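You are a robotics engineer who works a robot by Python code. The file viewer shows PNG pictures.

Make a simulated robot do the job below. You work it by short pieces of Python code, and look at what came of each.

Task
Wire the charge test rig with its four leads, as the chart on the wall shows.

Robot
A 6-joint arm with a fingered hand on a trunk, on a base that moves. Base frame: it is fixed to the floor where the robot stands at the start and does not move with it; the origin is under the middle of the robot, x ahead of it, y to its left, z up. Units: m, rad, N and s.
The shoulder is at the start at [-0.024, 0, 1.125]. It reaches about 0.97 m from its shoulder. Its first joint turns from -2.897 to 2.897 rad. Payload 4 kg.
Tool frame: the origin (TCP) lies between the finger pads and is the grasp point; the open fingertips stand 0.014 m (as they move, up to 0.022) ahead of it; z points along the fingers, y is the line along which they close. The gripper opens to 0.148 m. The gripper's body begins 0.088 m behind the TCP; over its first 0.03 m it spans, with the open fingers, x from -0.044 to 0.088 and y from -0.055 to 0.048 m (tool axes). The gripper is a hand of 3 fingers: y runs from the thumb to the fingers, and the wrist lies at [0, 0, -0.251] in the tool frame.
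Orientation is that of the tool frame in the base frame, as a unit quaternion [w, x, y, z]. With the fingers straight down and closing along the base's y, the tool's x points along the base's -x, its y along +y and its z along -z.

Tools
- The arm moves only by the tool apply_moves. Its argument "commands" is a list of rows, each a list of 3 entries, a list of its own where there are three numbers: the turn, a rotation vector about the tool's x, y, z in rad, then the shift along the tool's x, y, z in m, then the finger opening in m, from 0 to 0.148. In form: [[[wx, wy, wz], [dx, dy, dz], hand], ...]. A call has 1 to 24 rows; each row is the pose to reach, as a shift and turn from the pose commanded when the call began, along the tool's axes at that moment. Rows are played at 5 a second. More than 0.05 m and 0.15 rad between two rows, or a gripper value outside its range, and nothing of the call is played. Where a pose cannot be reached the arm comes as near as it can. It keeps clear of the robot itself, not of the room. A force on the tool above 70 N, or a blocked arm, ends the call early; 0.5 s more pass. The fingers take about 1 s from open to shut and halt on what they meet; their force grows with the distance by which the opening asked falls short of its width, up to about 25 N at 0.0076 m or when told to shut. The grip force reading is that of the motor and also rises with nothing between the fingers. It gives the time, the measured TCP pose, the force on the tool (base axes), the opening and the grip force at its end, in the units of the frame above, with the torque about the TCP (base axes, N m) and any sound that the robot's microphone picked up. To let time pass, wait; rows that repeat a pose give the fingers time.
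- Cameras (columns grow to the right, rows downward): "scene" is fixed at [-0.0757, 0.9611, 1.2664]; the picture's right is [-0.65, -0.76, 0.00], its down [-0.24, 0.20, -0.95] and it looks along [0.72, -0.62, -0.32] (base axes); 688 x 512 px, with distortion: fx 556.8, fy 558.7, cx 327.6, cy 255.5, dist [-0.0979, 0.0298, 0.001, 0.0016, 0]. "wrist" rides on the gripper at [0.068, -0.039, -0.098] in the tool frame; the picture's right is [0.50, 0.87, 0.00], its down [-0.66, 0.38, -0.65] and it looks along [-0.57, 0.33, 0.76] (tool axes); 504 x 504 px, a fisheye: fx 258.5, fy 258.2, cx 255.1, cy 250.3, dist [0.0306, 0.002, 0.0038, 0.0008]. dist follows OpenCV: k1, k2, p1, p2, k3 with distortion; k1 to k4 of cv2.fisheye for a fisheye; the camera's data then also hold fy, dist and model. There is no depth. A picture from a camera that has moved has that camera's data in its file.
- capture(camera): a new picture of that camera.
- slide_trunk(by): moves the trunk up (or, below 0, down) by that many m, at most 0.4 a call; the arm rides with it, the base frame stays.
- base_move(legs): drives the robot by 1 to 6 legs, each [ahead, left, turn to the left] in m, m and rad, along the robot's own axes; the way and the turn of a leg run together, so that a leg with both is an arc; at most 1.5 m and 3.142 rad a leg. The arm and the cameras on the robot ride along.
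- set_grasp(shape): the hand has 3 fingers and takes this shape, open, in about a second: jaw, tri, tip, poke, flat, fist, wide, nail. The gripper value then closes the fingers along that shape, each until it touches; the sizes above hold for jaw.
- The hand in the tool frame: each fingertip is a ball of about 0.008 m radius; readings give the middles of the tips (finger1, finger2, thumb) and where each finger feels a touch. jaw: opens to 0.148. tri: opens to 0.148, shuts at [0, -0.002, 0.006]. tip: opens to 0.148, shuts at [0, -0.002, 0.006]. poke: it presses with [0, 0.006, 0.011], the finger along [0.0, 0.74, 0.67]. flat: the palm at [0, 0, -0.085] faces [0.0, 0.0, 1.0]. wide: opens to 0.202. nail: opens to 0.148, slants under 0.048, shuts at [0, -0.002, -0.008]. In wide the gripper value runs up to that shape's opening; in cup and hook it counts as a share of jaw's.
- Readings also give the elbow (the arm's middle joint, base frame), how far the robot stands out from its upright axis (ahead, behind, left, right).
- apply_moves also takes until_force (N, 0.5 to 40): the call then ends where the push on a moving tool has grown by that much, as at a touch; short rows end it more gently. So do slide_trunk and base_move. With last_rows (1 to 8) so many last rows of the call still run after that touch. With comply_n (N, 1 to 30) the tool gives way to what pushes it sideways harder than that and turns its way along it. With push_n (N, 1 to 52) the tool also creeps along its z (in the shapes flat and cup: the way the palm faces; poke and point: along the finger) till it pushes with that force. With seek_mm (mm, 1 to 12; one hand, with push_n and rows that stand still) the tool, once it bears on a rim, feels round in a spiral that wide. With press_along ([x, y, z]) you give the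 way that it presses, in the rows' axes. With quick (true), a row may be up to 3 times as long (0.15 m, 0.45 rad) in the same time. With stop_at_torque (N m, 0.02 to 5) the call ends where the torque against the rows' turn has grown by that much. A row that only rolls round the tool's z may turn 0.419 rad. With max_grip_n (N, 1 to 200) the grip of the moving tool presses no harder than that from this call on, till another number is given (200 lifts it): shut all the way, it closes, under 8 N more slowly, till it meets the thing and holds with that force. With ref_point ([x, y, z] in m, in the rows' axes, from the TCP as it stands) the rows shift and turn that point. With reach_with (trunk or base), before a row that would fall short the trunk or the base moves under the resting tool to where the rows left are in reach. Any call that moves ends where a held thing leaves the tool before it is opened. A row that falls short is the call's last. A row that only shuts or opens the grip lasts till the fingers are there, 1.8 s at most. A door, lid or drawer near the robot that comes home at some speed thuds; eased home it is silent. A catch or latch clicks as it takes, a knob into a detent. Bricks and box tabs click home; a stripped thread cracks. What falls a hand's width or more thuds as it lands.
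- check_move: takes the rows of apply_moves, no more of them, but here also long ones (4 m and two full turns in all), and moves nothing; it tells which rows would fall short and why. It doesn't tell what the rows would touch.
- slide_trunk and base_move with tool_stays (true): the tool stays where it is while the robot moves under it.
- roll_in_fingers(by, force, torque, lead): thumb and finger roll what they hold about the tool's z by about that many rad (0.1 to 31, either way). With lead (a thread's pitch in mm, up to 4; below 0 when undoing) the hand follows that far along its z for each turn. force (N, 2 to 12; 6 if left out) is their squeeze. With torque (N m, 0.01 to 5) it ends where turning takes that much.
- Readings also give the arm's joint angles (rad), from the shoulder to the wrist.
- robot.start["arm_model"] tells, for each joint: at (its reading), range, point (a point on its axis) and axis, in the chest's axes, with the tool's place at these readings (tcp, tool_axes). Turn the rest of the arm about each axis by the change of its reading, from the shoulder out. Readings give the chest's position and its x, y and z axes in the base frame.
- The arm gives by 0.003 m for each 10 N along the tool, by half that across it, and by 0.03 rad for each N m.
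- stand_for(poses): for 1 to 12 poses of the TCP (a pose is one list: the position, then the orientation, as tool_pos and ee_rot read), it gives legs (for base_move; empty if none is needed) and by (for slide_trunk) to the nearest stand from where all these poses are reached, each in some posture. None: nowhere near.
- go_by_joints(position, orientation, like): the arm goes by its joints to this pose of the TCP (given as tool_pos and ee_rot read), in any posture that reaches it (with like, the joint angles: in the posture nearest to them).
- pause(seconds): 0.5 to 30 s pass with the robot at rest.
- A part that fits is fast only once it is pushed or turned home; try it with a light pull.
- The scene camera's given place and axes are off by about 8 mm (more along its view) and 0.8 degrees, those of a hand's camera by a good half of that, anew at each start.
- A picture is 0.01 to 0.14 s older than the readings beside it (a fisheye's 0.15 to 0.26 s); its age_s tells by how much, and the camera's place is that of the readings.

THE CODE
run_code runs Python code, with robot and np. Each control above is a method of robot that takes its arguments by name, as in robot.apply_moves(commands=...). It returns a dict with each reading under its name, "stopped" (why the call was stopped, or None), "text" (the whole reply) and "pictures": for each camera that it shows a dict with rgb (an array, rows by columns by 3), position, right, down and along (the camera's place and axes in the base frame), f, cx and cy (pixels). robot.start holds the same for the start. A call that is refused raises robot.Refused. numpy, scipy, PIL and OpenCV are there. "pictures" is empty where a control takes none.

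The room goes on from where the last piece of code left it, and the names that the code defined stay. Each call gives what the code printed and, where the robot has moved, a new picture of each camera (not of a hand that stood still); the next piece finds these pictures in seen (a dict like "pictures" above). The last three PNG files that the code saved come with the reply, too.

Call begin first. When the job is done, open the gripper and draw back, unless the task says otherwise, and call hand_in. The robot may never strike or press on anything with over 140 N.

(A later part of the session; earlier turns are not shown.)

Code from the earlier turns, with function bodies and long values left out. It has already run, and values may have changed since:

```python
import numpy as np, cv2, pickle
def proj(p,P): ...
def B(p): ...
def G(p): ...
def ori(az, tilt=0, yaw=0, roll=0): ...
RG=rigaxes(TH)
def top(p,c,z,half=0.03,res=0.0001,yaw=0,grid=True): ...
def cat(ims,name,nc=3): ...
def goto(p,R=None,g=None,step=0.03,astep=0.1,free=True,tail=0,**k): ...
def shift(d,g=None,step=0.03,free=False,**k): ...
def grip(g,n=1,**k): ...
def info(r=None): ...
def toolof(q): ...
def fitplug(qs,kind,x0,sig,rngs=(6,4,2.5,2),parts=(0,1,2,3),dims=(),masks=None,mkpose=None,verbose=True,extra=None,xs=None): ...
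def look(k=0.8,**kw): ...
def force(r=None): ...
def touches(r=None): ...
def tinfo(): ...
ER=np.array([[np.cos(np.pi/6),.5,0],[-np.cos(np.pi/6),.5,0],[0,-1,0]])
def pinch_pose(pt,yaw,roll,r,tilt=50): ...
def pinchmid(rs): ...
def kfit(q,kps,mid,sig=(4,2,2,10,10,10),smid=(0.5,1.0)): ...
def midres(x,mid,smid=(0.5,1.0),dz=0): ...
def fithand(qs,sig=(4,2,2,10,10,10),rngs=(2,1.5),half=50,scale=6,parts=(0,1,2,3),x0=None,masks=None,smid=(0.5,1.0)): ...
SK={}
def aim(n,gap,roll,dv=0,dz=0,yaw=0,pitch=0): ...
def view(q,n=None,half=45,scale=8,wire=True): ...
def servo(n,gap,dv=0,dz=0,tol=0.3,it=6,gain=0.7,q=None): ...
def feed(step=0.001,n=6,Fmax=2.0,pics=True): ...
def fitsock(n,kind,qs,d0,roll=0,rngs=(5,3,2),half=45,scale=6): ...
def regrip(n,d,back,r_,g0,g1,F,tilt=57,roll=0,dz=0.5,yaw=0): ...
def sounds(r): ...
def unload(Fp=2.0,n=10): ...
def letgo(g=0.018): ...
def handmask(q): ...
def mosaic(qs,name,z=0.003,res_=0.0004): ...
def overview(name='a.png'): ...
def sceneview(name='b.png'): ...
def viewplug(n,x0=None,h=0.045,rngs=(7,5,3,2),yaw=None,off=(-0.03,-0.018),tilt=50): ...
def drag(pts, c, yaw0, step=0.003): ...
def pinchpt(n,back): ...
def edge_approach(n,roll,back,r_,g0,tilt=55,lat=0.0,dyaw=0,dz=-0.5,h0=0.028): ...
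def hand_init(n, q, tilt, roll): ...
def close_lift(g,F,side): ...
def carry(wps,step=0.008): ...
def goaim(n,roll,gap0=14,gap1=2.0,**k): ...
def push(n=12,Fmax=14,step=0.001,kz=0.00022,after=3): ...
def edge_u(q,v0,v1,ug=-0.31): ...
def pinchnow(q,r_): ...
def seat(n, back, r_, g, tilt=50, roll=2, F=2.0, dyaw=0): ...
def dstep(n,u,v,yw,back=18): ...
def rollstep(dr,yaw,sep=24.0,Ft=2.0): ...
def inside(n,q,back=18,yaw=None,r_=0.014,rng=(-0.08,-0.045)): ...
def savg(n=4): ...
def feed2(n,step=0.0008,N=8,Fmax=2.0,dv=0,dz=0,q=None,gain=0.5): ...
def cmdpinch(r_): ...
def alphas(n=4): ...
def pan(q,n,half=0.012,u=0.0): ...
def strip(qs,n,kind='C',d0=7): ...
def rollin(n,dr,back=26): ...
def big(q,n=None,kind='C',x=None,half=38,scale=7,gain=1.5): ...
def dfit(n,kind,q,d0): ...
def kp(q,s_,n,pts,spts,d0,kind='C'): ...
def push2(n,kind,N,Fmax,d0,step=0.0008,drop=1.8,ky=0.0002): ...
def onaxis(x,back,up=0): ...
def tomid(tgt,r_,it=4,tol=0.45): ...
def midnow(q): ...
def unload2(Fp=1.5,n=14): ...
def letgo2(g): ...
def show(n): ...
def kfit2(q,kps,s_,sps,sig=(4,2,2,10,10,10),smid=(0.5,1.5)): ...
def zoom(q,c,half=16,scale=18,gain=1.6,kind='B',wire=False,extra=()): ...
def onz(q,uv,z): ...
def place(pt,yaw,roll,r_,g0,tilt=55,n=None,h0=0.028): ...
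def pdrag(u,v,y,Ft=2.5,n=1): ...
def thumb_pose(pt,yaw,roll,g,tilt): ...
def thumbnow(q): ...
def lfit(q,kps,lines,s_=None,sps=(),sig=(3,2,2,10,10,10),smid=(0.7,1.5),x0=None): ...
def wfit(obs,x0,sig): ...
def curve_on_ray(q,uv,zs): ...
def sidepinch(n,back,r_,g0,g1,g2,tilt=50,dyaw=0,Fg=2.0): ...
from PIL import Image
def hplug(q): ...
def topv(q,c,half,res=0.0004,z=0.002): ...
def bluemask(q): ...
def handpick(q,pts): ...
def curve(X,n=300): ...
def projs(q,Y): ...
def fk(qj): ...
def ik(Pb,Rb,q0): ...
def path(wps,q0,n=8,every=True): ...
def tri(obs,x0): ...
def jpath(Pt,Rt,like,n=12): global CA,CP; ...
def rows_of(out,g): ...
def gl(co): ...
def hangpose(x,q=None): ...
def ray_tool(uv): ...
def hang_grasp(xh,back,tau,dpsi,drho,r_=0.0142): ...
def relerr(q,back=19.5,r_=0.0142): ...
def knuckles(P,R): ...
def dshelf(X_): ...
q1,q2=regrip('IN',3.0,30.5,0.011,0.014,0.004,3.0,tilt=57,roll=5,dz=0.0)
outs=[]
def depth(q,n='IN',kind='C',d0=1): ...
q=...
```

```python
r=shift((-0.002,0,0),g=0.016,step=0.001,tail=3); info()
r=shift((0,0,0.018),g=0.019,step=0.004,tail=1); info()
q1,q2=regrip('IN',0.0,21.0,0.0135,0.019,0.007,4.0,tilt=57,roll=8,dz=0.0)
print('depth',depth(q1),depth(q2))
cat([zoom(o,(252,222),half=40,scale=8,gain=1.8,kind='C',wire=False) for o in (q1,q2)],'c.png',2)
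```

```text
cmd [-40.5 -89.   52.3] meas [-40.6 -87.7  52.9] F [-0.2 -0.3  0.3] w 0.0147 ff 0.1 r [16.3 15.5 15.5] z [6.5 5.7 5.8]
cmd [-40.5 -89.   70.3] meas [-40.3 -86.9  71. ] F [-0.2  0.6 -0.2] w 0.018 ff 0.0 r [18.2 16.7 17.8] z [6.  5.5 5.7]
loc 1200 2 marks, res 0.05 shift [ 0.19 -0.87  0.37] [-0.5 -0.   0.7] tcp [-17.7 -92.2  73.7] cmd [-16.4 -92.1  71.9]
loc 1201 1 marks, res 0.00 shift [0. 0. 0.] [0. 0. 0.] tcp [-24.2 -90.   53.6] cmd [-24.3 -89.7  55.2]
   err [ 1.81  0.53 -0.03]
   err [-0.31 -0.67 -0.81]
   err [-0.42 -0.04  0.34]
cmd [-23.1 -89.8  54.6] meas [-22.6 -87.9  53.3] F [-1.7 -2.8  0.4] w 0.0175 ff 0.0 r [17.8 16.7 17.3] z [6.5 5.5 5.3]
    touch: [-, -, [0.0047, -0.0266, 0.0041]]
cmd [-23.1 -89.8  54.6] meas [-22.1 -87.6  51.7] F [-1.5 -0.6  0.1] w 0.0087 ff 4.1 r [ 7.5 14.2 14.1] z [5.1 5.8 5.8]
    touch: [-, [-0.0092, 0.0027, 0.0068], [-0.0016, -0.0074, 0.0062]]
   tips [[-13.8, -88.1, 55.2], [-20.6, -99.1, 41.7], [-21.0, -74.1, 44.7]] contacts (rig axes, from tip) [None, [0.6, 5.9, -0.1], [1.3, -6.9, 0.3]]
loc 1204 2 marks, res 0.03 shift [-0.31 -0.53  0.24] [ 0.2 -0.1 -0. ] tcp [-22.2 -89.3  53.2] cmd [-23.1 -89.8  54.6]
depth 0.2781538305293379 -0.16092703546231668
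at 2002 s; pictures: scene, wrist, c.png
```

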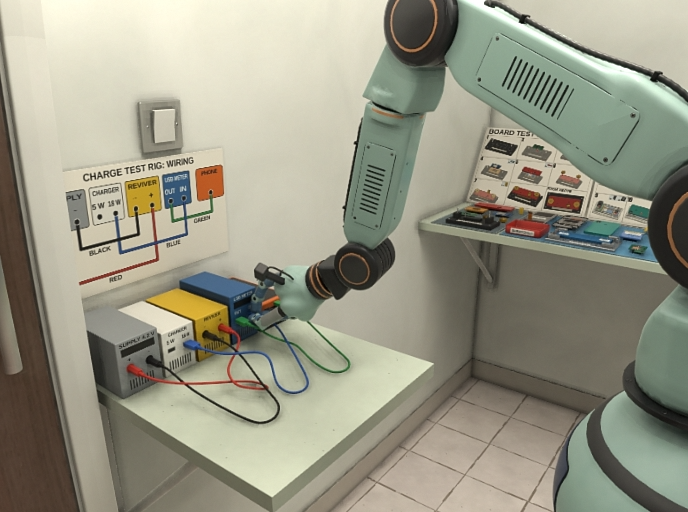

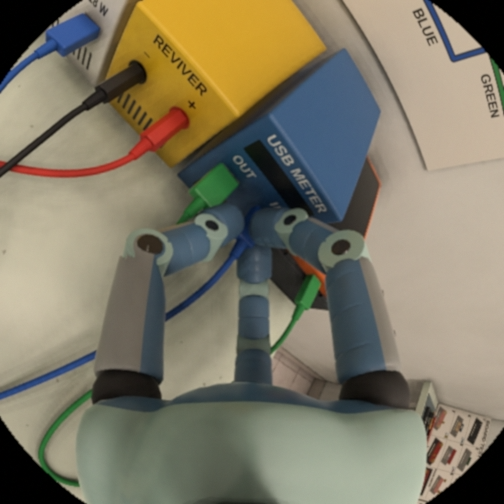

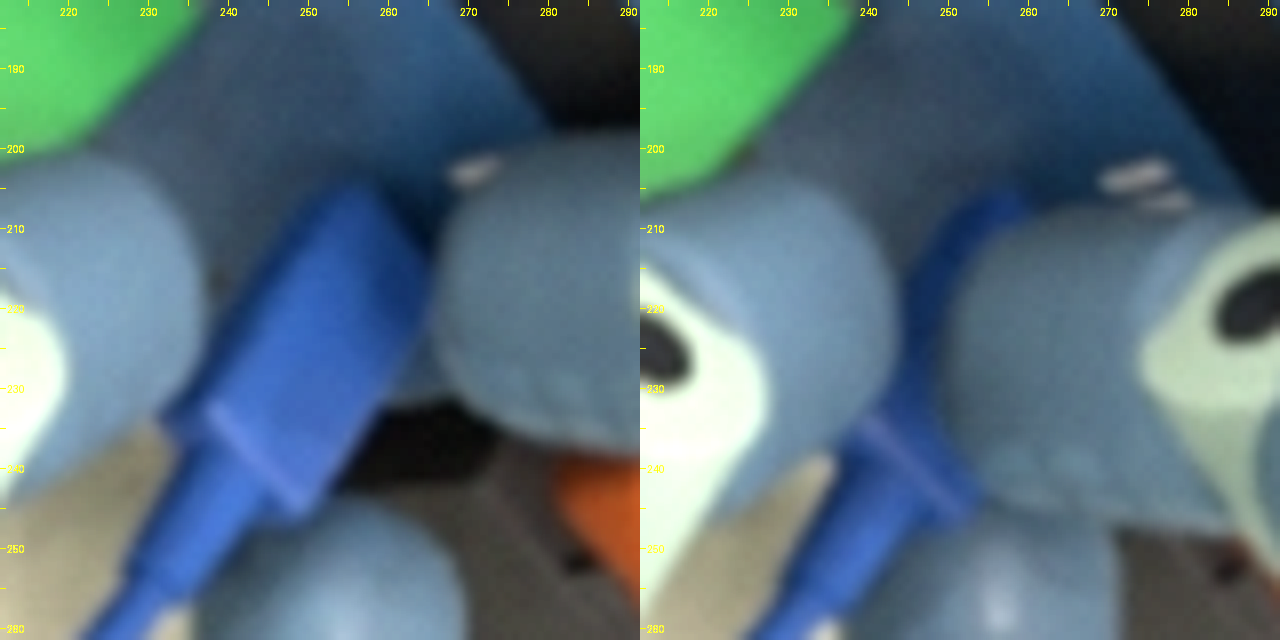

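```python
n_=0
for i in range(7):
    r=shift((-0.0006,0,0),step=0.001,tail=3); n_+=1; f=force(); q=look(k=0,verbose=False,thr=0.8)
    print('tcp',(G(toolof(q)[0])*1000).round(1),'F',f.round(1),'ff',r['finger_force'],((np.array(r['fingertips'])*ER).sum(1)*1000).round(1),[int(t is not None) for t in touches()],'depth %.2f'%depth(q),sounds(r))
    if f[0]>1.3 or r['stopped']: break
qp=q
Image.fromarray(zoom(q,(252,222),half=40,scale=8,gain=1.8,kind='C')).save('c.png')
```

```text
tcp [-22.5 -89.3  54.1] F [-1.1  0.2  0. ] ff 3.3 [ 7.5 14.1 14.1] [0, 1, 1] depth 0.01 []
tcp [-22.8 -89.8  54. ] F [ 0.8  0.4 -0. ] ff 2.9 [ 6.7 14.  14. ] [0, 1, 1] depth -0.07 []
tcp [-23.3 -89.7  53.7] F [2.4 0.1 0. ] ff 3.9 [ 6.7 14.  14.3] [1, 1, 1] depth -0.17 []
at 2005 s; pictures: scene, wrist, c.png
```

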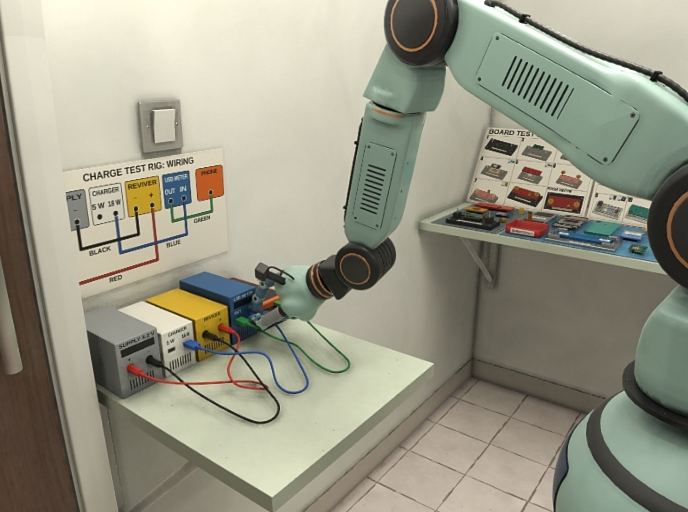

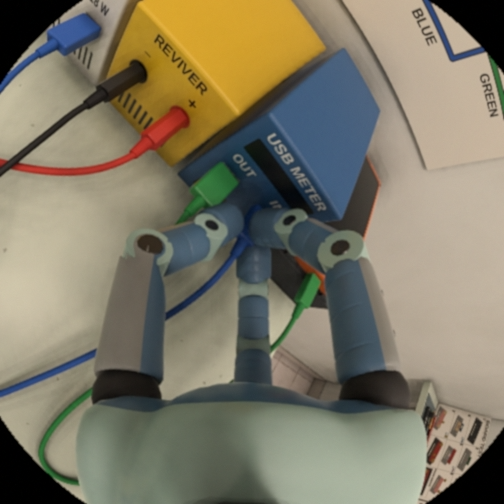

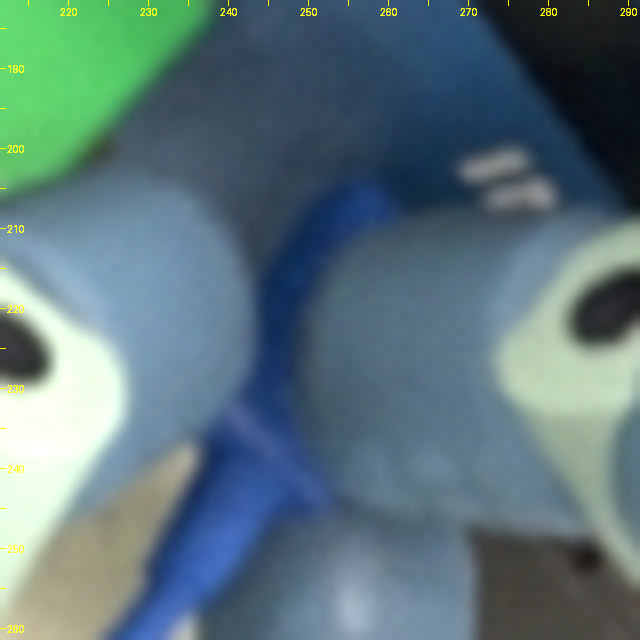

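```python
r=shift((0.0017,0,0),step=0.001,tail=3); info()
r=grip(0.018,4); info(); tinfo()
r=shift((-0.003,-0.0005,0.004),step=0.002,tail=1); info()
r=shift((-0.008,-0.001,0.018),step=0.004,tail=2); info()
r=goto(B((-0.048,-0.10,0.085)),ori(30,55,0,3),g=0.045,step=0.008,tail=3); info()
qs1=look(); 
x,ims=fitsock('IN','C',[qs1],0.3)
cat(ims+[zoom(qs1,proj(qs1,B(SK['IN'])),half=45,scale=6,gain=1.7,kind='C')],'c.png',2)
```

```text
cmd [-23.2 -89.8  54.6] meas [-23.  -87.6  53.3] F [ 0.7 -0.1  0.2] w 0.0095 ff 3.1 r [ 8.2 14.  14.3] z [3.9 6.1 6. ]
    touch: [[0.0015, 0.0004, 0.0086], [-0.0093, 0.0023, 0.0061], [-0.0024, -0.0086, 0.0053]]
cmd [-23.2 -89.8  54.6] meas [-23.4 -89.4  53. ] F [-0.2 -0.8  0.1] w 0.0182 ff 0.1 r [12.4 17.9 18.1] z [3.7 5.7 5.7]
    touch: [-, -, [0.004, -0.0259, 0.0037]]
   tips [[-13.6, -90.3, 61.3], [-22.7, -104.2, 41.4], [-23.5, -72.2, 44.9]] contacts (rig axes, from tip) [None, None, [-2.1, 8.5, 1.7]]
cmd [-26.2 -90.3  58.6] meas [-25.1 -88.7  57.5] F [ 0.9 -1.7 -0.7] w 0.0174 ff 0.0 r [12.4 17.9 18.5] z [3.7 5.7 6. ]
    touch: [-, -, [0.0052, -0.0255, 0.0092]]
cmd [-34.2 -91.3  76.6] meas [-32.4 -89.3  74.5] F [-0.1  0.2 -0.5] w 0.0174 ff 0.1 r [16.4 17.2 17.3] z [6.  6.2 6.3]
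cmd [-47.9 -99.   84.2] meas [-47.5 -96.8  82.4] F [ 0.   0.  -0.1] w 0.0448 ff 0.0 r [30.7 30.5 30.1] z [5.3 6.3 6.8]
loc 1208 6 marks, res 0.16 shift [-0.55 -1.14  0.52] [0.1 0.8 0.3] tcp [-47.8 -99.6  83.6] cmd [-47.9 -99.   84.2]
fit [ -0.39 -88.19  44.74   2.33  -0.95  -0.28] n [54] med res px 0.40
at 2011 s; pictures: scene, wrist, c.png
```

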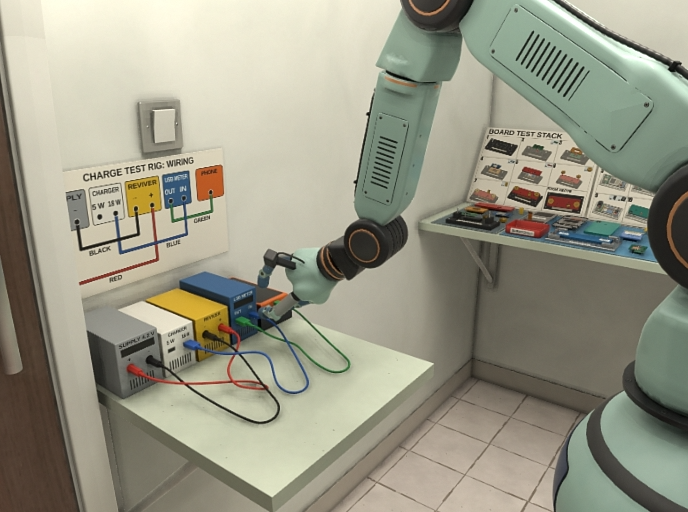

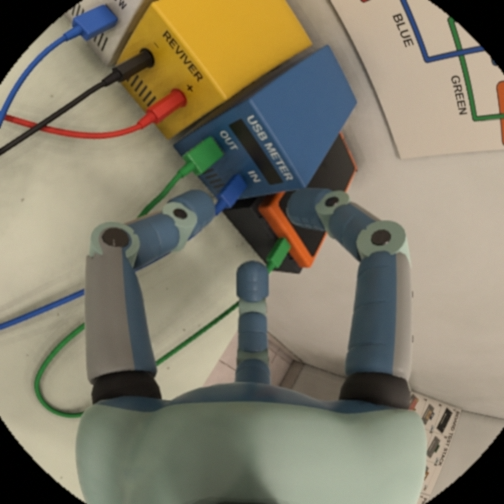

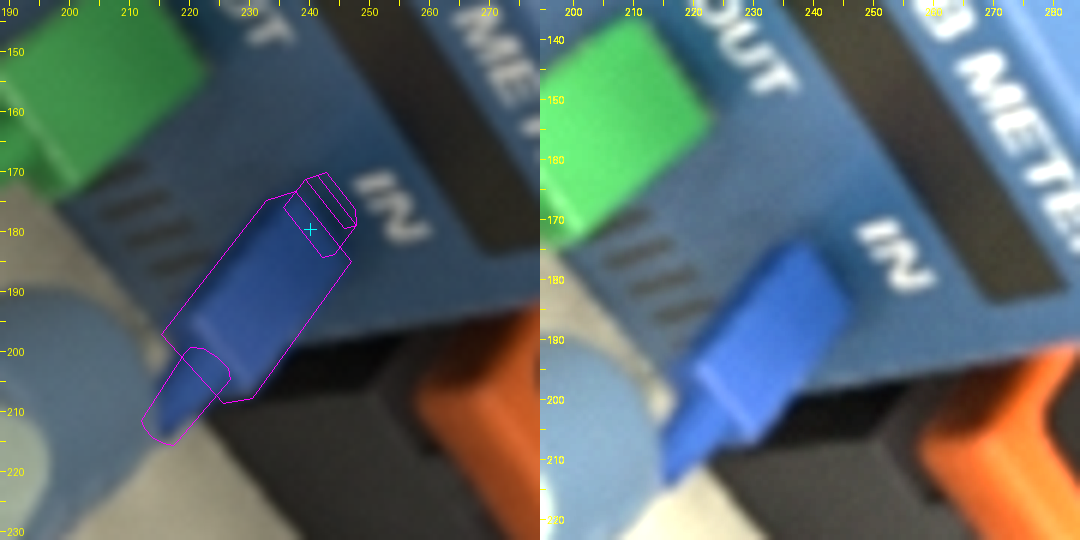

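```python
kinds={'PH':'C','IN':'C','OUT':'A','R+':'B','R-':'B','C18':'A','S-':'B','S+':'B'}
print(list(SK))
pics={}
for v_,ns in [(-0.165,['PH']),(-0.085,['IN','OUT']),(-0.015,['R+','R-']),(0.05,['C18']),(0.125,['S-','S+'])]:
    r=goto(B((-0.055,v_,0.098)),ori(30,48,0,0),g=0.05,step=0.02,tail=3)
    if r['stopped']: break
    qq=look()
    for n in ns: pics[n]=qq
ims=[]
for n,qq in pics.items():
    c_=SK[n]*1000
    x=fitplug([qq],kinds[n],[-0.5,c_[1],c_[2],0,0,0],[4,.3,.3,3,3,15 if kinds[n]=='B' else 3],rngs=(4,3,2),parts=(0,3),verbose=False); print(n,x.round(1))
    ims.append(zoom(qq,proj(qq,B(SK[n]-np.array([0.008,0,0]))),half=36,scale=6,gain=1.5,kind=kinds[n]))
cat(ims,'c.png',4)
```

```text
['S+', 'S-', 'C5', 'C18', 'R-', 'R+', 'OUT', 'IN', 'PH']
loc 1209 4 marks, res 0.13 shift [-0.75 -0.39  0.23] [0.4 0.5 0.2] tcp [ -55.  -165.6   98.2] cmd [ -54.6 -164.7   98. ]
loc 1210 6 marks, res 0.18 shift [-0.84 -1.28  1.07] [0.2 0.6 0. ] tcp [-55.3 -85.6  98.9] cmd [-54.8 -84.5  97.9]
loc 1211 9 marks, res 0.16 shift [ 0.04 -0.29  0.08] [ 0.5  0.  -0.4] tcp [-53.4 -13.7  97. ] cmd [-54.6 -14.3  97.6]
loc 1212 12 marks, res 0.18 shift [-0.72 -0.67 -0.51] [ 1.1 -0.4 -0.3] tcp [-54.2  48.8  98.9] cmd [-54.6  49.8  98.5]
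loc 1213 9 marks, res 0.15 shift [ 0.07 -0.69  0.62] [-1.7 -0.6 -0.1] tcp [-57.7 124.1  98.8] cmd [-55.9 125.3  97.9]
PH [  -0.6 -154.5   44.9   -1.6    0.7    0. ]
IN [ -0.6 -88.3  44.8   0.4  -0.9   0.3]
OUT [ -0.7 -58.1  44.8  -4.7   0.9   0.1]
R+ [  0.6 -17.3  45.   -0.    0.5  -4.1]
R- [ 0.8 16.8 45.   1.   0.6 -5.2]
C18 [-1.1 56.6 45.   3.3 -1.1 -0.5]
S- [  0.3 127.8  45.3   0.3   0.4 -14.8]
S+ [  1.1 161.8  45.3   0.7   0.6  -1.4]
at 2019 s; pictures: scene, wrist, c.png
```

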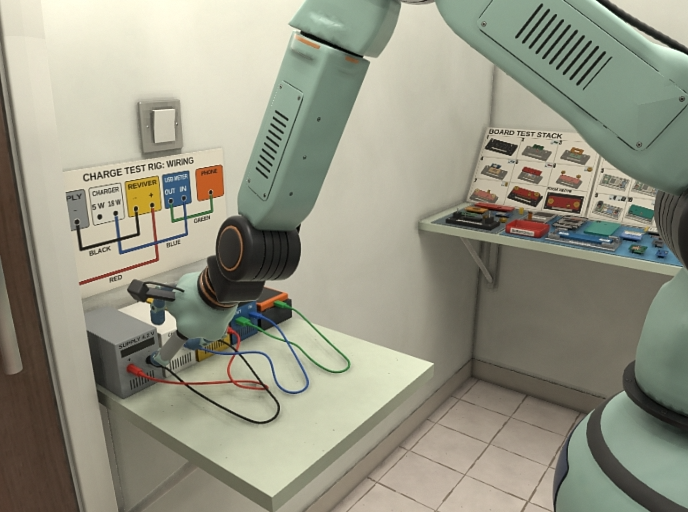

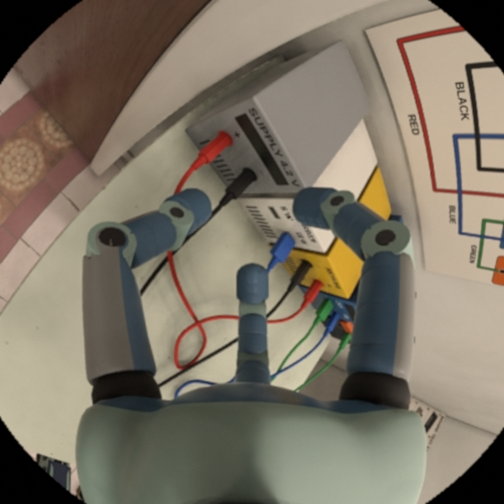

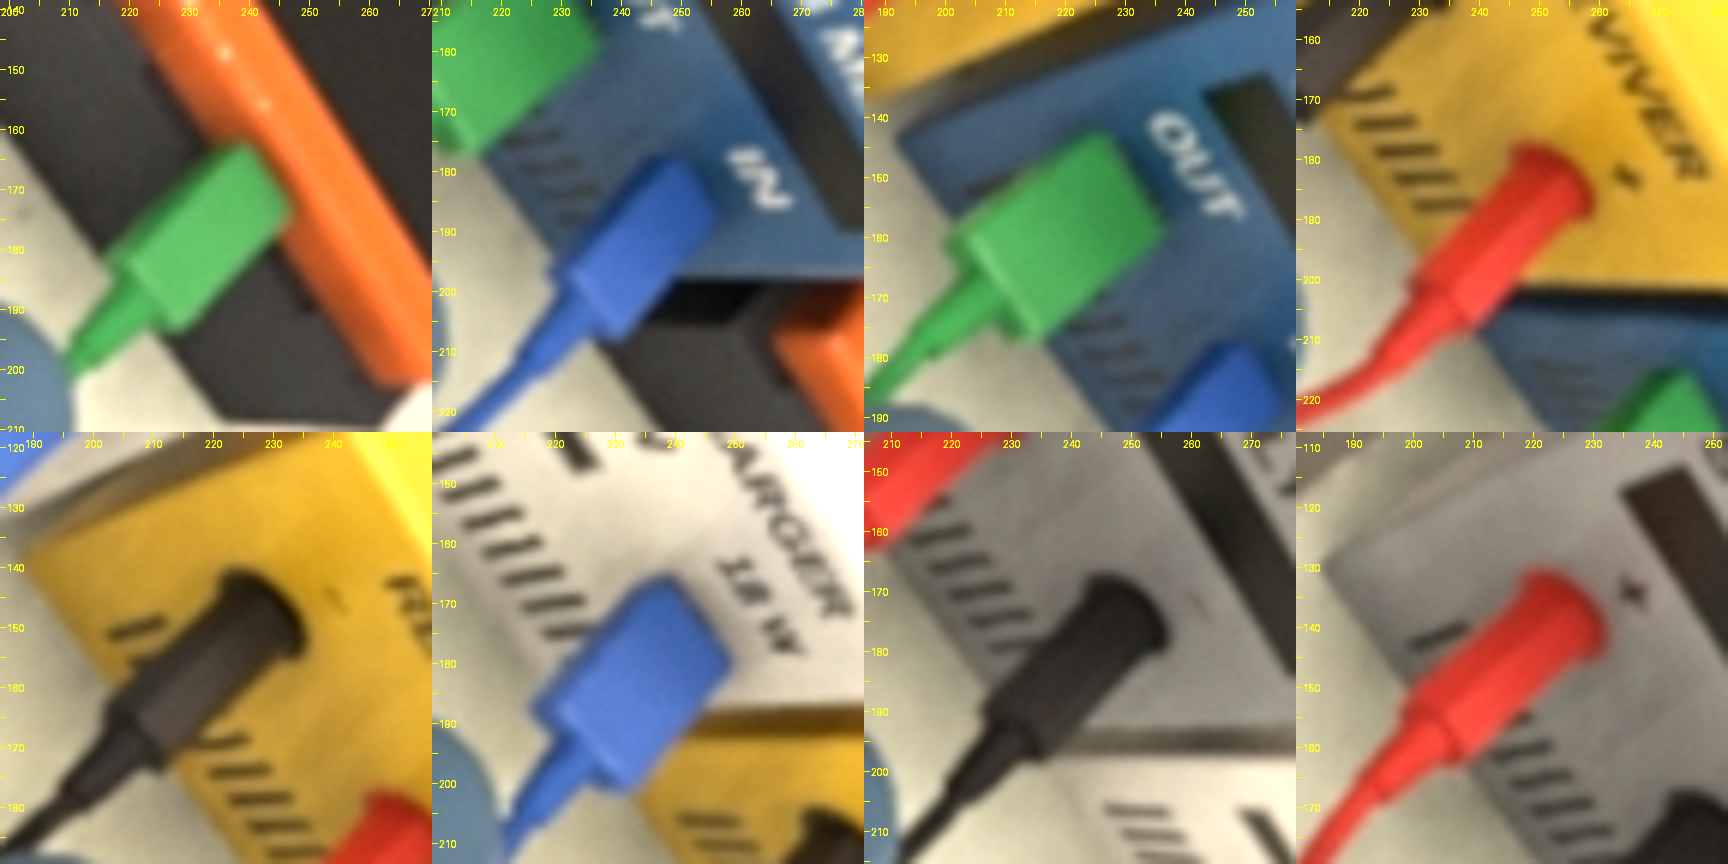

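```python
for n,ks in [('OUT',['PH','IN','R+']),('C18',['R+','C18','S+']),('IN',['PH','IN','R+']),('PH',['PH','IN'])]:
    c_=SK[n]*1000
    x=fitplug([pics[k] for k in ks]+([qs1] if n in('OUT','IN','PH') else []),kinds[n],[-0.5,c_[1],c_[2],0,0,0],[4,.5,.5,6,6,4],rngs=(3,2,1.5),parts=(0,3)); print(n)
cat([top(pics['IN'],(-0.015,-0.073),0.0485,half=0.035,res=0.0001),top(pics['R+'],(-0.015,-0.073),0.0485,half=0.035,res=0.0001),top(pics['C18'],(-0.015,0.045),0.0485,half=0.035,res=0.0001)],'c.png',3)
```

```text
fit [ -1.09 -57.69  45.32  -4.47   0.23   1.03] n [73, 65, 55, 71] med res px 0.30
OUT
fit [-1.19 56.57 45.35  3.46 -0.01  1.82] n [71, 64, 52] med res px 0.22
C18
fit [ -0.86 -88.14  45.08  -0.26  -2.3   -1.62] n [67, 57, 50, 51] med res px 0.21
IN
fit [  -0.22 -154.57   44.79   -1.21    2.16   -1.68] n [59, 48, 50] med res px 0.29
PH
at 2019 s; pictures: none, as the robot has not moved
```

```python
def rearpush(n,kind,roll,dv=0.0,Fmax=7.5):
    c=SK[n]*1000
    r=goto(B((-0.05,c[1]/1000,0.098)),ori(30,55,0,roll),g=0.018,step=0.02,tail=1)
    P,R=pinch_pose((-34.0,c[1]+dv,c[2]),0,roll,0.011,tilt=57)
    r=goto(P+RG@[-0.003,0,0.022],R,step=0.008,tail=2,free=False); q=look(k=0.6,verbose=False)
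    r=goto(P+RG@[-0.001,0,0.002],R,step=0.004,tail=2,free=False); info()
    for i in range(3):
        q=look(k=0,verbose=False); e=G(P)-G(toolof(q)[0]); print('   err',(e*1000).round(2),force().round(1))
        if np.abs(e).max()<0.0006 or np.linalg.norm(force())>3: break
        r=shift(e*0.8,tail=2)
    r=grip(0.005,5,max_grip_n=4); info(); tinfo()
    for i in range(14):
        r=shift((0.0008,0,0),tail=3); f=force(); q=look(k=0,verbose=False,thr=0.8)
        x=fitplug([q],kind,[-0.7,c[1],c[2],0,0,0],[3,.4,.3,5,2,2],rngs=(3,2,1.5),parts=(0,3),verbose=False)
        print('tcp',(G(toolof(q)[0])*1000).round(1),'F',f.round(1),'ff',r['finger_force'],[int(t is not None) for t in touches()],'depth %.2f yaw %.1f'%(x[0],x[3]),sounds(r))
        if -f[0]>Fmax or np.hypot(f[1],f[2])>3.5 or r['stopped']: break
    return q
def rearoff():
    for i in range(6):
        if force()[0]>-1.5: break
        r=shift((-0.0012,0,0),step=0.001,tail=2)
    r=shift((-0.001,0,0),g=0.018,step=0.001,tail=4); info()
    r=shift((-0.004,0,0.022),step=0.004,tail=1); info()
    r=shift((-0.004,0,0.018),g=0.05,step=0.008,tail=3)
    return look()
q=rearpush('C18','A',0,dv=-0.7)
Image.fromarray(zoom(q,(255,212),half=40,scale=8,gain=1.6,kind='A')).save('c.png')
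```

```text
cmd [-37.   56.1  54.8] meas [-37.2  58.8  53.9] F [-0.1 -0.2  0.6] w 0.0174 ff 0.0 r [17.5 18.1 15.6] z [6.  6.  5.6]
   err [ 0.56 -0.12 -2.17] [-0.1 -0.2  0.6]
   err [-0.53 -1.11  0.17] [-0.1  0.2  0.3]
   err [ 0.41 -0.4   0.26] [ 0.3 -0.1  0.7]
cmd [-37.   55.1  53.2] meas [-37.1  56.2  52.8] F [-0.1 -0.1  0.2] w 0.0045 ff 1.2 r [7.4 9.9 9.6] z [5.1 5.6 4.3]
    touch: [[0.0031, 0.0031, 0.0103], -, -]
   tips [[-28.8, 56.2, 56.2], [-35.0, 47.6, 45.7], [-35.9, 64.7, 46.7]] contacts (rig axes, from tip) [[2.6, -1.1, -5.5], None, None]
tcp [-35.7  56.3  52. ] F [-1.5  0.   0.2] ff 0.3 [1, 0, 0] depth -0.58 yaw 1.0 []
tcp [-35.7  55.6  52.3] F [-0.9 -0.  -0.1] ff 0.1 [1, 0, 0] depth -0.82 yaw 1.9 []
tcp [-35.6  55.6  52.3] F [-1.6  0.2 -0.1] ff 0.9 [1, 0, 0] depth -0.48 yaw 2.4 []
tcp [-35.4  56.   52.5] F [-2.4 -0.7 -0.3] ff 0.3 [1, 1, 0] depth -0.76 yaw 1.6 []
tcp [-35.2  55.8  52.6] F [-2.6  0.1  0.2] ff 0.3 [1, 1, 0] depth -0.88 yaw 2.1 []
tcp [-33.6  56.   51.6] F [-4.2 -0.5  0.5] ff 0.9 [1, 1, 1] depth -1.08 yaw -0.9 []
tcp [-33.4  56.2  52.4] F [-4.4 -0.5 -0.3] ff 0.5 [1, 1, 1] depth -0.98 yaw -2.2 []
tcp [-33.   55.7  52.3] F [-5.4 -0.5 -0. ] ff 1.0 [1, 1, 1] depth -1.05 yaw -2.6 []
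tcp [-32.9  55.9  52.8] F [-6.9 -0.6  0.3] ff 0.4 [1, 1, 1] depth -1.11 yaw 0.9 []
tcp [-32.7  55.8  52.9] F [-7.3 -0.8  0. ] ff 0.8 [1, 1, 1] depth -0.92 yaw 0.9 []
tcp [-32.1  56.3  52.7] F [-7.7 -1.1 -0.1] ff 0.6 [1, 1, 1] depth -0.61 yaw -1.1 []
at 2037 s; pictures: scene, wrist, c.png
```

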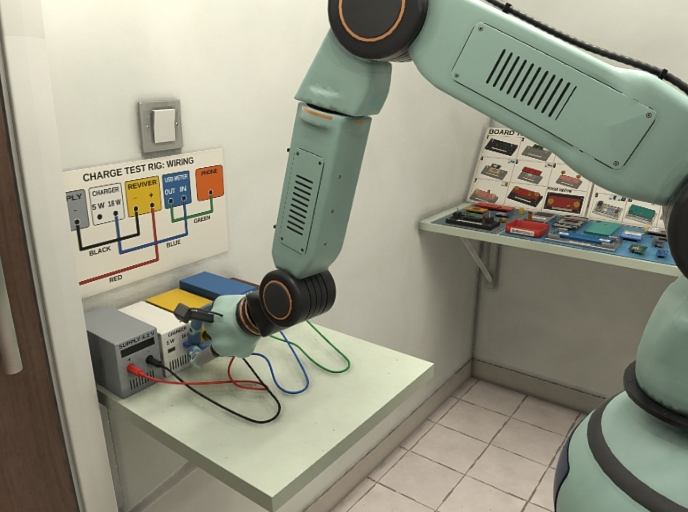

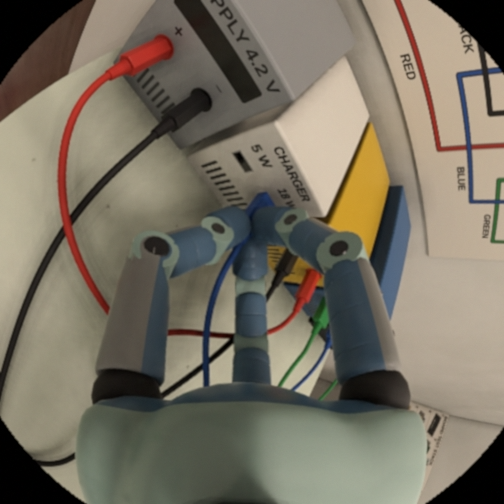

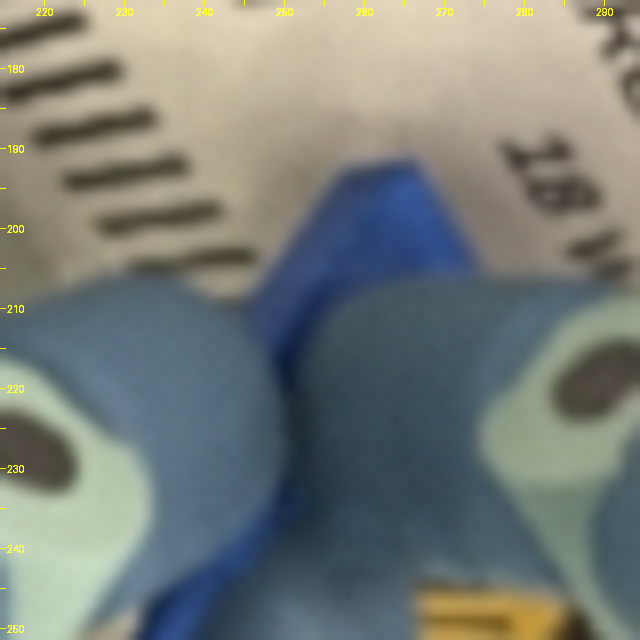

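```python
qq=rearoff()
r=goto(B((-0.055,-0.015,0.098)),ori(30,48,0,0),g=0.05,step=0.02,tail=3); qq2=look()
for n,ks in [('C18',[qq,qq2]),('OUT',[qq2]),('IN',[qq2])]:
    c_=SK[n]*1000; print(n)
    x=fitplug(ks,kinds[n],[-0.5,c_[1],c_[2],0,0,0],[4,.5,.5,6,6,4],rngs=(3,2,1.5),parts=(0,3))
cat([top(qq2,(-0.015,-0.073),0.0485,half=0.035,res=0.0001),top(qq,(-0.015,0.045),0.0485,half=0.035,res=0.0001)],'d.png',2)
```

```text
cmd [-34.   55.1  53.2] meas [-33.9  57.5  52.7] F [ 0.3  0.3 -0. ] w 0.0189 ff 0.0 r [17.4 18.1 17.1] z [5.5 6.1 5.9]
cmd [-38.   55.1  75.2] meas [-37.5  58.2  74.2] F [-0.5 -0.4  0.2] w 0.0191 ff 0.0 r [17.4 18.1 17.1] z [5.5 6.1 5.9]
loc 1229 11 marks, res 0.13 shift [-0.41 -0.39  0.28] [-0.7 -0.2 -2.3] tcp [-42.4  55.9  92.9] cmd [-42.   55.1  93.2]
loc 1230 8 marks, res 0.15 shift [-0.06  0.11 -0.84] [ 2.  -0.5 -0.7] tcp [-54.6 -13.3  97.3] cmd [-54.8 -14.6  97.9]
C18
fit [-0.49 56.77 45.1  -0.13 -1.09 -0.58] n [49, 70] med res px 0.29
OUT
fit [ -0.51 -58.26  44.79  -4.19   1.51  -0.01] n [55] med res px 0.15
IN
fit [ -0.7  -88.32  44.85  -1.96  -1.03  -1.82] n [50] med res px 0.17
at 2047 s; pictures: scene, wrist, d.png
```

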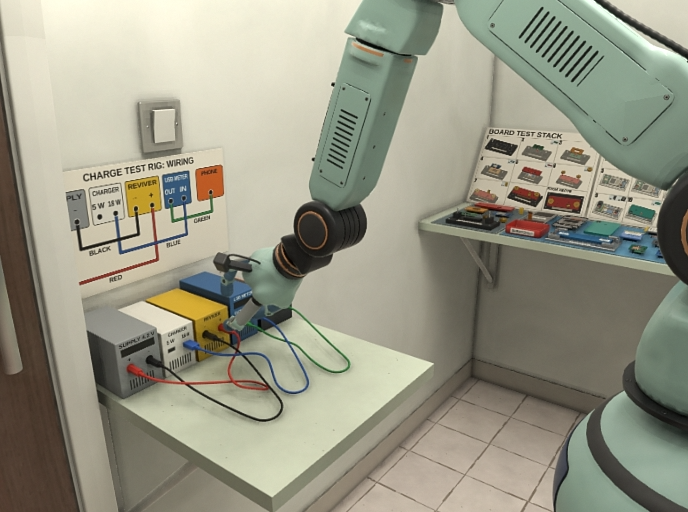

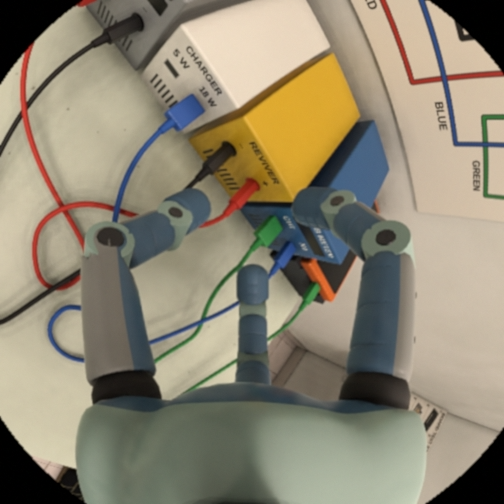

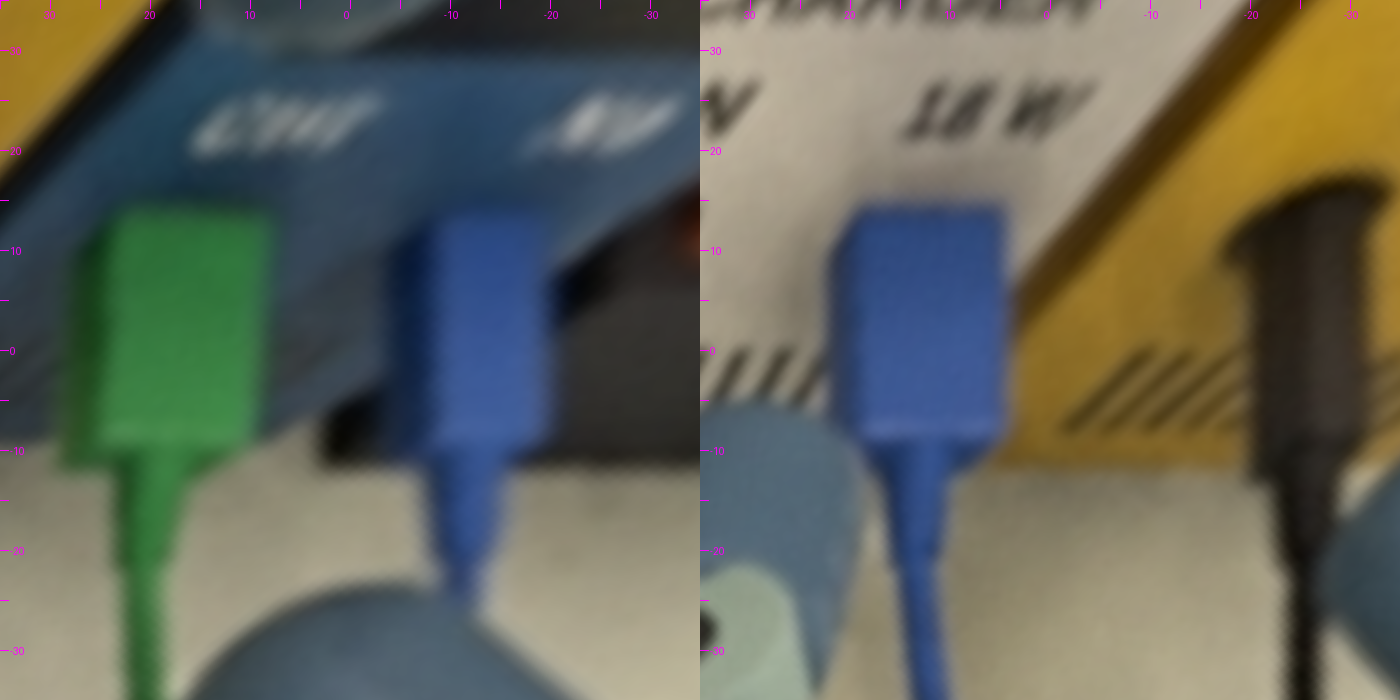

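```python
q=rearpush('OUT','A',-4,dv=0.6,Fmax=6.5)
qq=rearoff()
r=goto(B((-0.055,-0.085,0.098)),ori(30,48,0,0),g=0.05,step=0.02,tail=3); qq2=look()
for n,ks in [('OUT',[qq,qq2]),('IN',[qq,qq2]),('R+',[qq,qq2]),('PH',[qq2])]:
    c_=SK[n]*1000; print(n)
    x=fitplug(ks,kinds[n],[-0.5,c_[1],c_[2],0,0,0],[4,.5,.5,6,6,4],rngs=(3,2,1.5),parts=(0,3))
cat([top(qq2,(-0.015,-0.073),0.0485,half=0.035,res=0.0001),top(qq,(-0.015,-0.04),0.0485,half=0.035,res=0.0001)],'d.png',2)
```

```text
cmd [-37.  -57.1  54.7] meas [-37.  -56.6  53.4] F [-0.  -0.5  0.1] w 0.0171 ff 0.0 r [18.2 17.  17.2] z [5.6 5.7 6.2]
   err [ 0.91  0.87 -0.91] [-0.  -0.5  0.1]
   err [ 0.97  1.27 -0.23] [ 0.1 -0.2  0.6]
   err [-0.48 -0.56 -0.91] [-1.1 -0.1  0.5]
cmd [-35.9 -55.9  53. ] meas [-37.9 -56.9  51.7] F [-0.5 -0.   0.4] w 0.0049 ff 0.1 r [8.  9.5 9.7] z [5.  6.6 5.9]
   tips [[-29.4, -56.2, 55.6], [-34.7, -65.9, 45.1], [-35.6, -49.1, 43.8]] contacts (rig axes, from tip) [None, None, None]
tcp [-37.1 -57.6  52.8] F [-2.5 -0.3 -0.2] ff 0.1 [0, 0, 0] depth -0.69 yaw 1.6 []
tcp [-35.3 -57.2  53.4] F [-1.5 -0.3  0. ] ff 0.5 [0, 1, 0] depth -0.09 yaw 1.5 []
tcp [-35.4 -56.6  52.8] F [-2.2 -0.2  0.4] ff 0.8 [0, 1, 0] depth -1.18 yaw 0.0 []
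tcp [-34.9 -56.8  53.1] F [-2.7 -0.7 -0.2] ff 0.1 [0, 1, 0] depth -1.10 yaw -0.0 []
tcp [-34.1 -56.4  52.5] F [-3.4 -0.6  0.1] ff 0.7 [1, 1, 1] depth -1.04 yaw -0.9 []
tcp [-33.7 -56.2  52.7] F [-4.7 -0.8  0.2] ff 0.8 [0, 1, 1] depth -0.82 yaw -1.5 []
tcp [-33.7 -56.2  52.7] F [-4.8 -0.5 -0.2] ff 0.8 [0, 1, 1] depth -1.07 yaw -1.6 []
tcp [-33.4 -56.7  52.8] F [-6.2 -0.3 -0. ] ff 0.6 [0, 1, 1] depth -1.25 yaw -0.9 []
tcp [-33.  -56.5  52.4] F [-8.3 -0.4  0.2] ff 0.9 [0, 1, 1] depth -0.94 yaw -0.5 []
cmd [-34.5 -55.9  53. ] meas [-34.3 -55.7  52.5] F [0.1 0.6 0.7] w 0.0182 ff 0.1 r [16.3 18.3 17.5] z [6.  6.  6.9]
cmd [-38.5 -55.9  75. ] meas [-38.5 -55.5  75. ] F [-0.   0.3  0.7] w 0.0181 ff 0.0 r [16.3 16.9 17.5] z [6.  5.6 6.9]
loc 1244 8 marks, res 0.13 shift [-0.2  -0.71  0.31] [ 3.  -0.3 -0.2] tcp [-43.9 -57.4  92.3] cmd [-42.5 -55.9  93. ]
loc 1245 6 marks, res 0.17 shift [ 0.29 -0.13 -0.41] [ 0.4  0.6 -0.1] tcp [-54.7 -84.6  96.8] cmd [-55.  -84.5  97.8]
OUT
fit [ -0.62 -58.24  44.85  -2.23   0.39  -0.3 ] n [47, 65] med res px 0.17
IN
fit [ -0.89 -88.41  44.77   1.24   3.53  -0.9 ] n [56, 58] med res px 0.19
R+
fit [ -0.29 -17.06  44.94   0.1    1.36   0.29] n [68, 69] med res px 0.21
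PH
fit [  -0.31 -154.4    44.84   -1.81    0.61   -2.05] n [50] med res px 0.22
at 2072 s; pictures: scene, wrist, d.png
```

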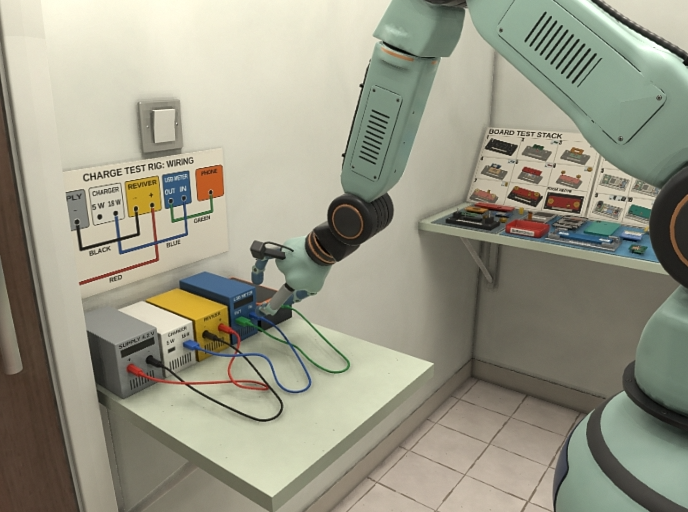

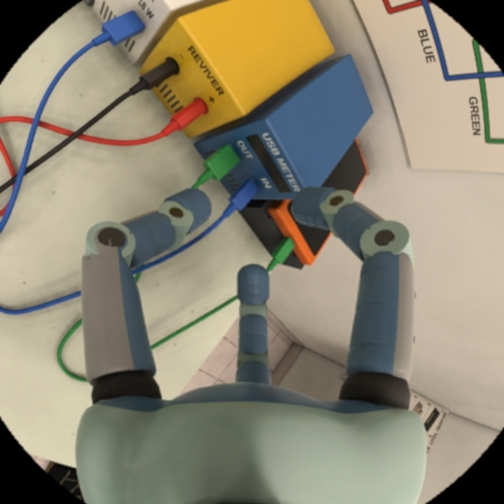

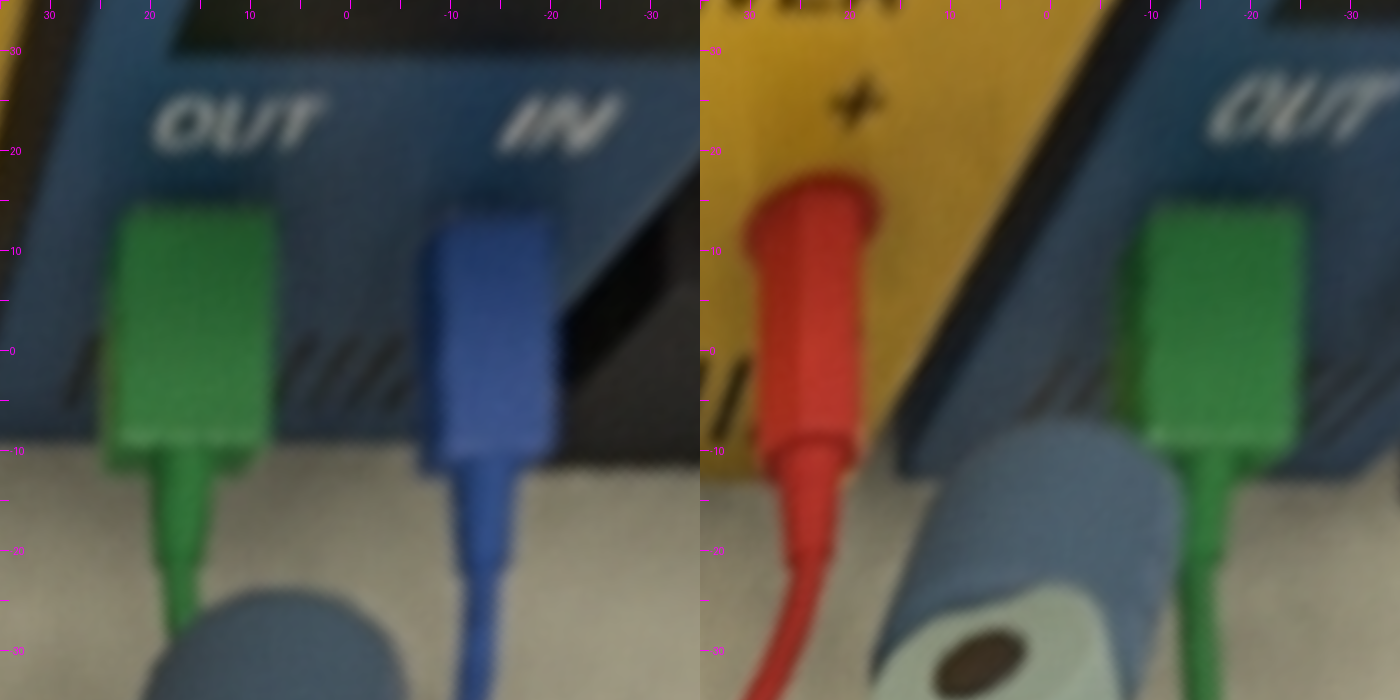

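```python
c=SK['IN']*1000; roll=6
P,R=pinch_pose((-34.0,c[1],c[2]-0.5),0,roll,0.011,tilt=57)
r=goto(P+RG@[-0.003,0,0.024],R,g=0.016,step=0.008,tail=2,free=False); q=look(k=0.6,verbose=False)
r=goto(P+RG@[-0.001,0,0.002],R,step=0.004,tail=2,free=False); info()
for i in range(3):
    q=look(k=0,verbose=False); e=G(P)-G(toolof(q)[0]); print('   err',(e*1000).round(2),force().round(1))
    if np.abs(e).max()<0.0006 or np.linalg.norm(force())>3: break
    r=shift(e*0.7,tail=2)
r=grip(0.004,5,max_grip_n=4); info(); tinfo()
for i in range(12):
    r=shift((0.0008,0,0),tail=3); f=force(); q=look(k=0,verbose=False,thr=0.8)
    print('tcp',(G(toolof(q)[0])*1000).round(1),'F',f.round(1),'ff',r['finger_force'],[int(t is not None) for t in touches()],'depth %.2f'%depth(q),sounds(r))
    if -f[0]>6.5 or np.hypot(f[1],f[2])>3.5 or r['stopped']: break
qq=rearoff()
r=goto(B((-0.055,-0.085,0.098)),ori(30,48,0,0),g=0.05,step=0.02,tail=3); qq2=look()
for n,ks in [('OUT',[qq,qq2]),('IN',[qq,qq2]),('PH',[qq2])]:
    c_=SK[n]*1000; print(n)
    x=fitplug(ks,kinds[n],[-0.5,c_[1],c_[2],0,0,0],[4,.5,.5,6,6,4],rngs=(3,2,1.5),parts=(0,3))
cat([top(qq2,(-0.015,-0.073),0.0485,half=0.035,res=0.0001),top(qq,(-0.015,-0.073),0.0485,half=0.035,res=0.0001)],'d.png',2)
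```

```text
cmd [-37.  -89.1  54.1] meas [-35.3 -88.2  56.3] F [-0.4  0.1  0.3] w 0.0152 ff 0.1 r [14.7 15.8 16.4] z [6.3 6.2 6.7]
   err [-0.01  0.22 -3.4 ] [-0.4  0.1  0.3]
   err [ 0.63 -0.49 -0.43] [-0.2 -0.2  0.2]
   err [-0.29  0.44 -0.33] [-0.2 -0.1 -0.1]
cmd [-36.6 -89.3  51.4] meas [-34.5 -88.7  52.5] F [ 0.2 -0.2  0.3] w 0.005 ff 3.2 r [6.5 8.8 8.3] z [3.6 5.3 4.9]
   tips [[-28.0, -89.1, 56.0], [-32.9, -95.0, 44.6], [-32.7, -81.0, 47.0]] contacts (rig axes, from tip) [None, None, None]
tcp [-35.4 -89.1  53.2] F [-2.   0.2  0. ] ff 2.5 [0, 0, 0] depth -0.60 []
tcp [-34.3 -89.3  53.6] F [-1.4  0.3 -0. ] ff 0.2 [0, 0, 0] depth -0.70 []
tcp [-34.3 -89.3  53.6] F [-0.8  0.1 -0.1] ff 0.1 [0, 0, 0] depth -0.40 []
tcp [-34.3 -89.3  53.6] F [-1.1  0.2 -0.2] ff 0.7 [0, 0, 0] depth -0.66 []
tcp [-33.5 -89.4  53.7] F [-1.8  0.3 -0.3] ff 0.3 [0, 0, 1] depth -0.58 []
tcp [-33.  -89.   53.1] F [-2.3  0.   0.1] ff 0.5 [0, 1, 1] depth -0.38 []
tcp [-32.6 -88.6  53.2] F [-3.9 -0.  -0.2] ff 0.5 [0, 1, 1] depth -0.21 []
tcp [-32.1 -88.8  52.9] F [-5.7  0.6  0.2] ff 1.1 [0, 1, 1] depth -0.54 []
tcp [-32.  -88.   52.9] F [-6.5 -0.2  0.5] ff 0.2 [0, 1, 1] depth -0.99 []
cmd [-34.  -89.3  51.4] meas [-32.6 -87.9  52.8] F [-0.  -0.1  0. ] w 0.0174 ff 0.0 r [17.6 17.2 17.2] z [6.4 6.6 6.4]
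cmd [-38.  -89.3  73.4] meas [-36.4 -87.5  74.3] F [-0.7  0.2  0.1] w 0.0175 ff 0.0 r [17.6 17.2 17.2] z [6.4 6.6 6.4]
loc 1259 8 marks, res 0.13 shift [-0.28 -0.31 -0.01] [ 1.1  0.3 -0.6] tcp [-41.1 -89.1  92.5] cmd [-42.  -89.3  91.4]
loc 1260 6 marks, res 0.17 shift [-0.52 -0.22 -0.94] [ 1.6  1.2 -0.9] tcp [-55.8 -85.   98.6] cmd [-55.3 -84.6  98.4]
OUT
fit [ -0.94 -58.13  44.94  -2.56  -1.13   0.7 ] n [40, 65] med res px 0.31
IN
fit [ -1.29 -89.18  45.09  -5.08  -0.14  -0.51] n [55, 53] med res px 0.34
PH
fit [  -0.14 -154.47   44.91   -1.08    1.77   -2.  ] n [50] med res px 0.26
at 2096 s; pictures: scene, wrist, d.png
```

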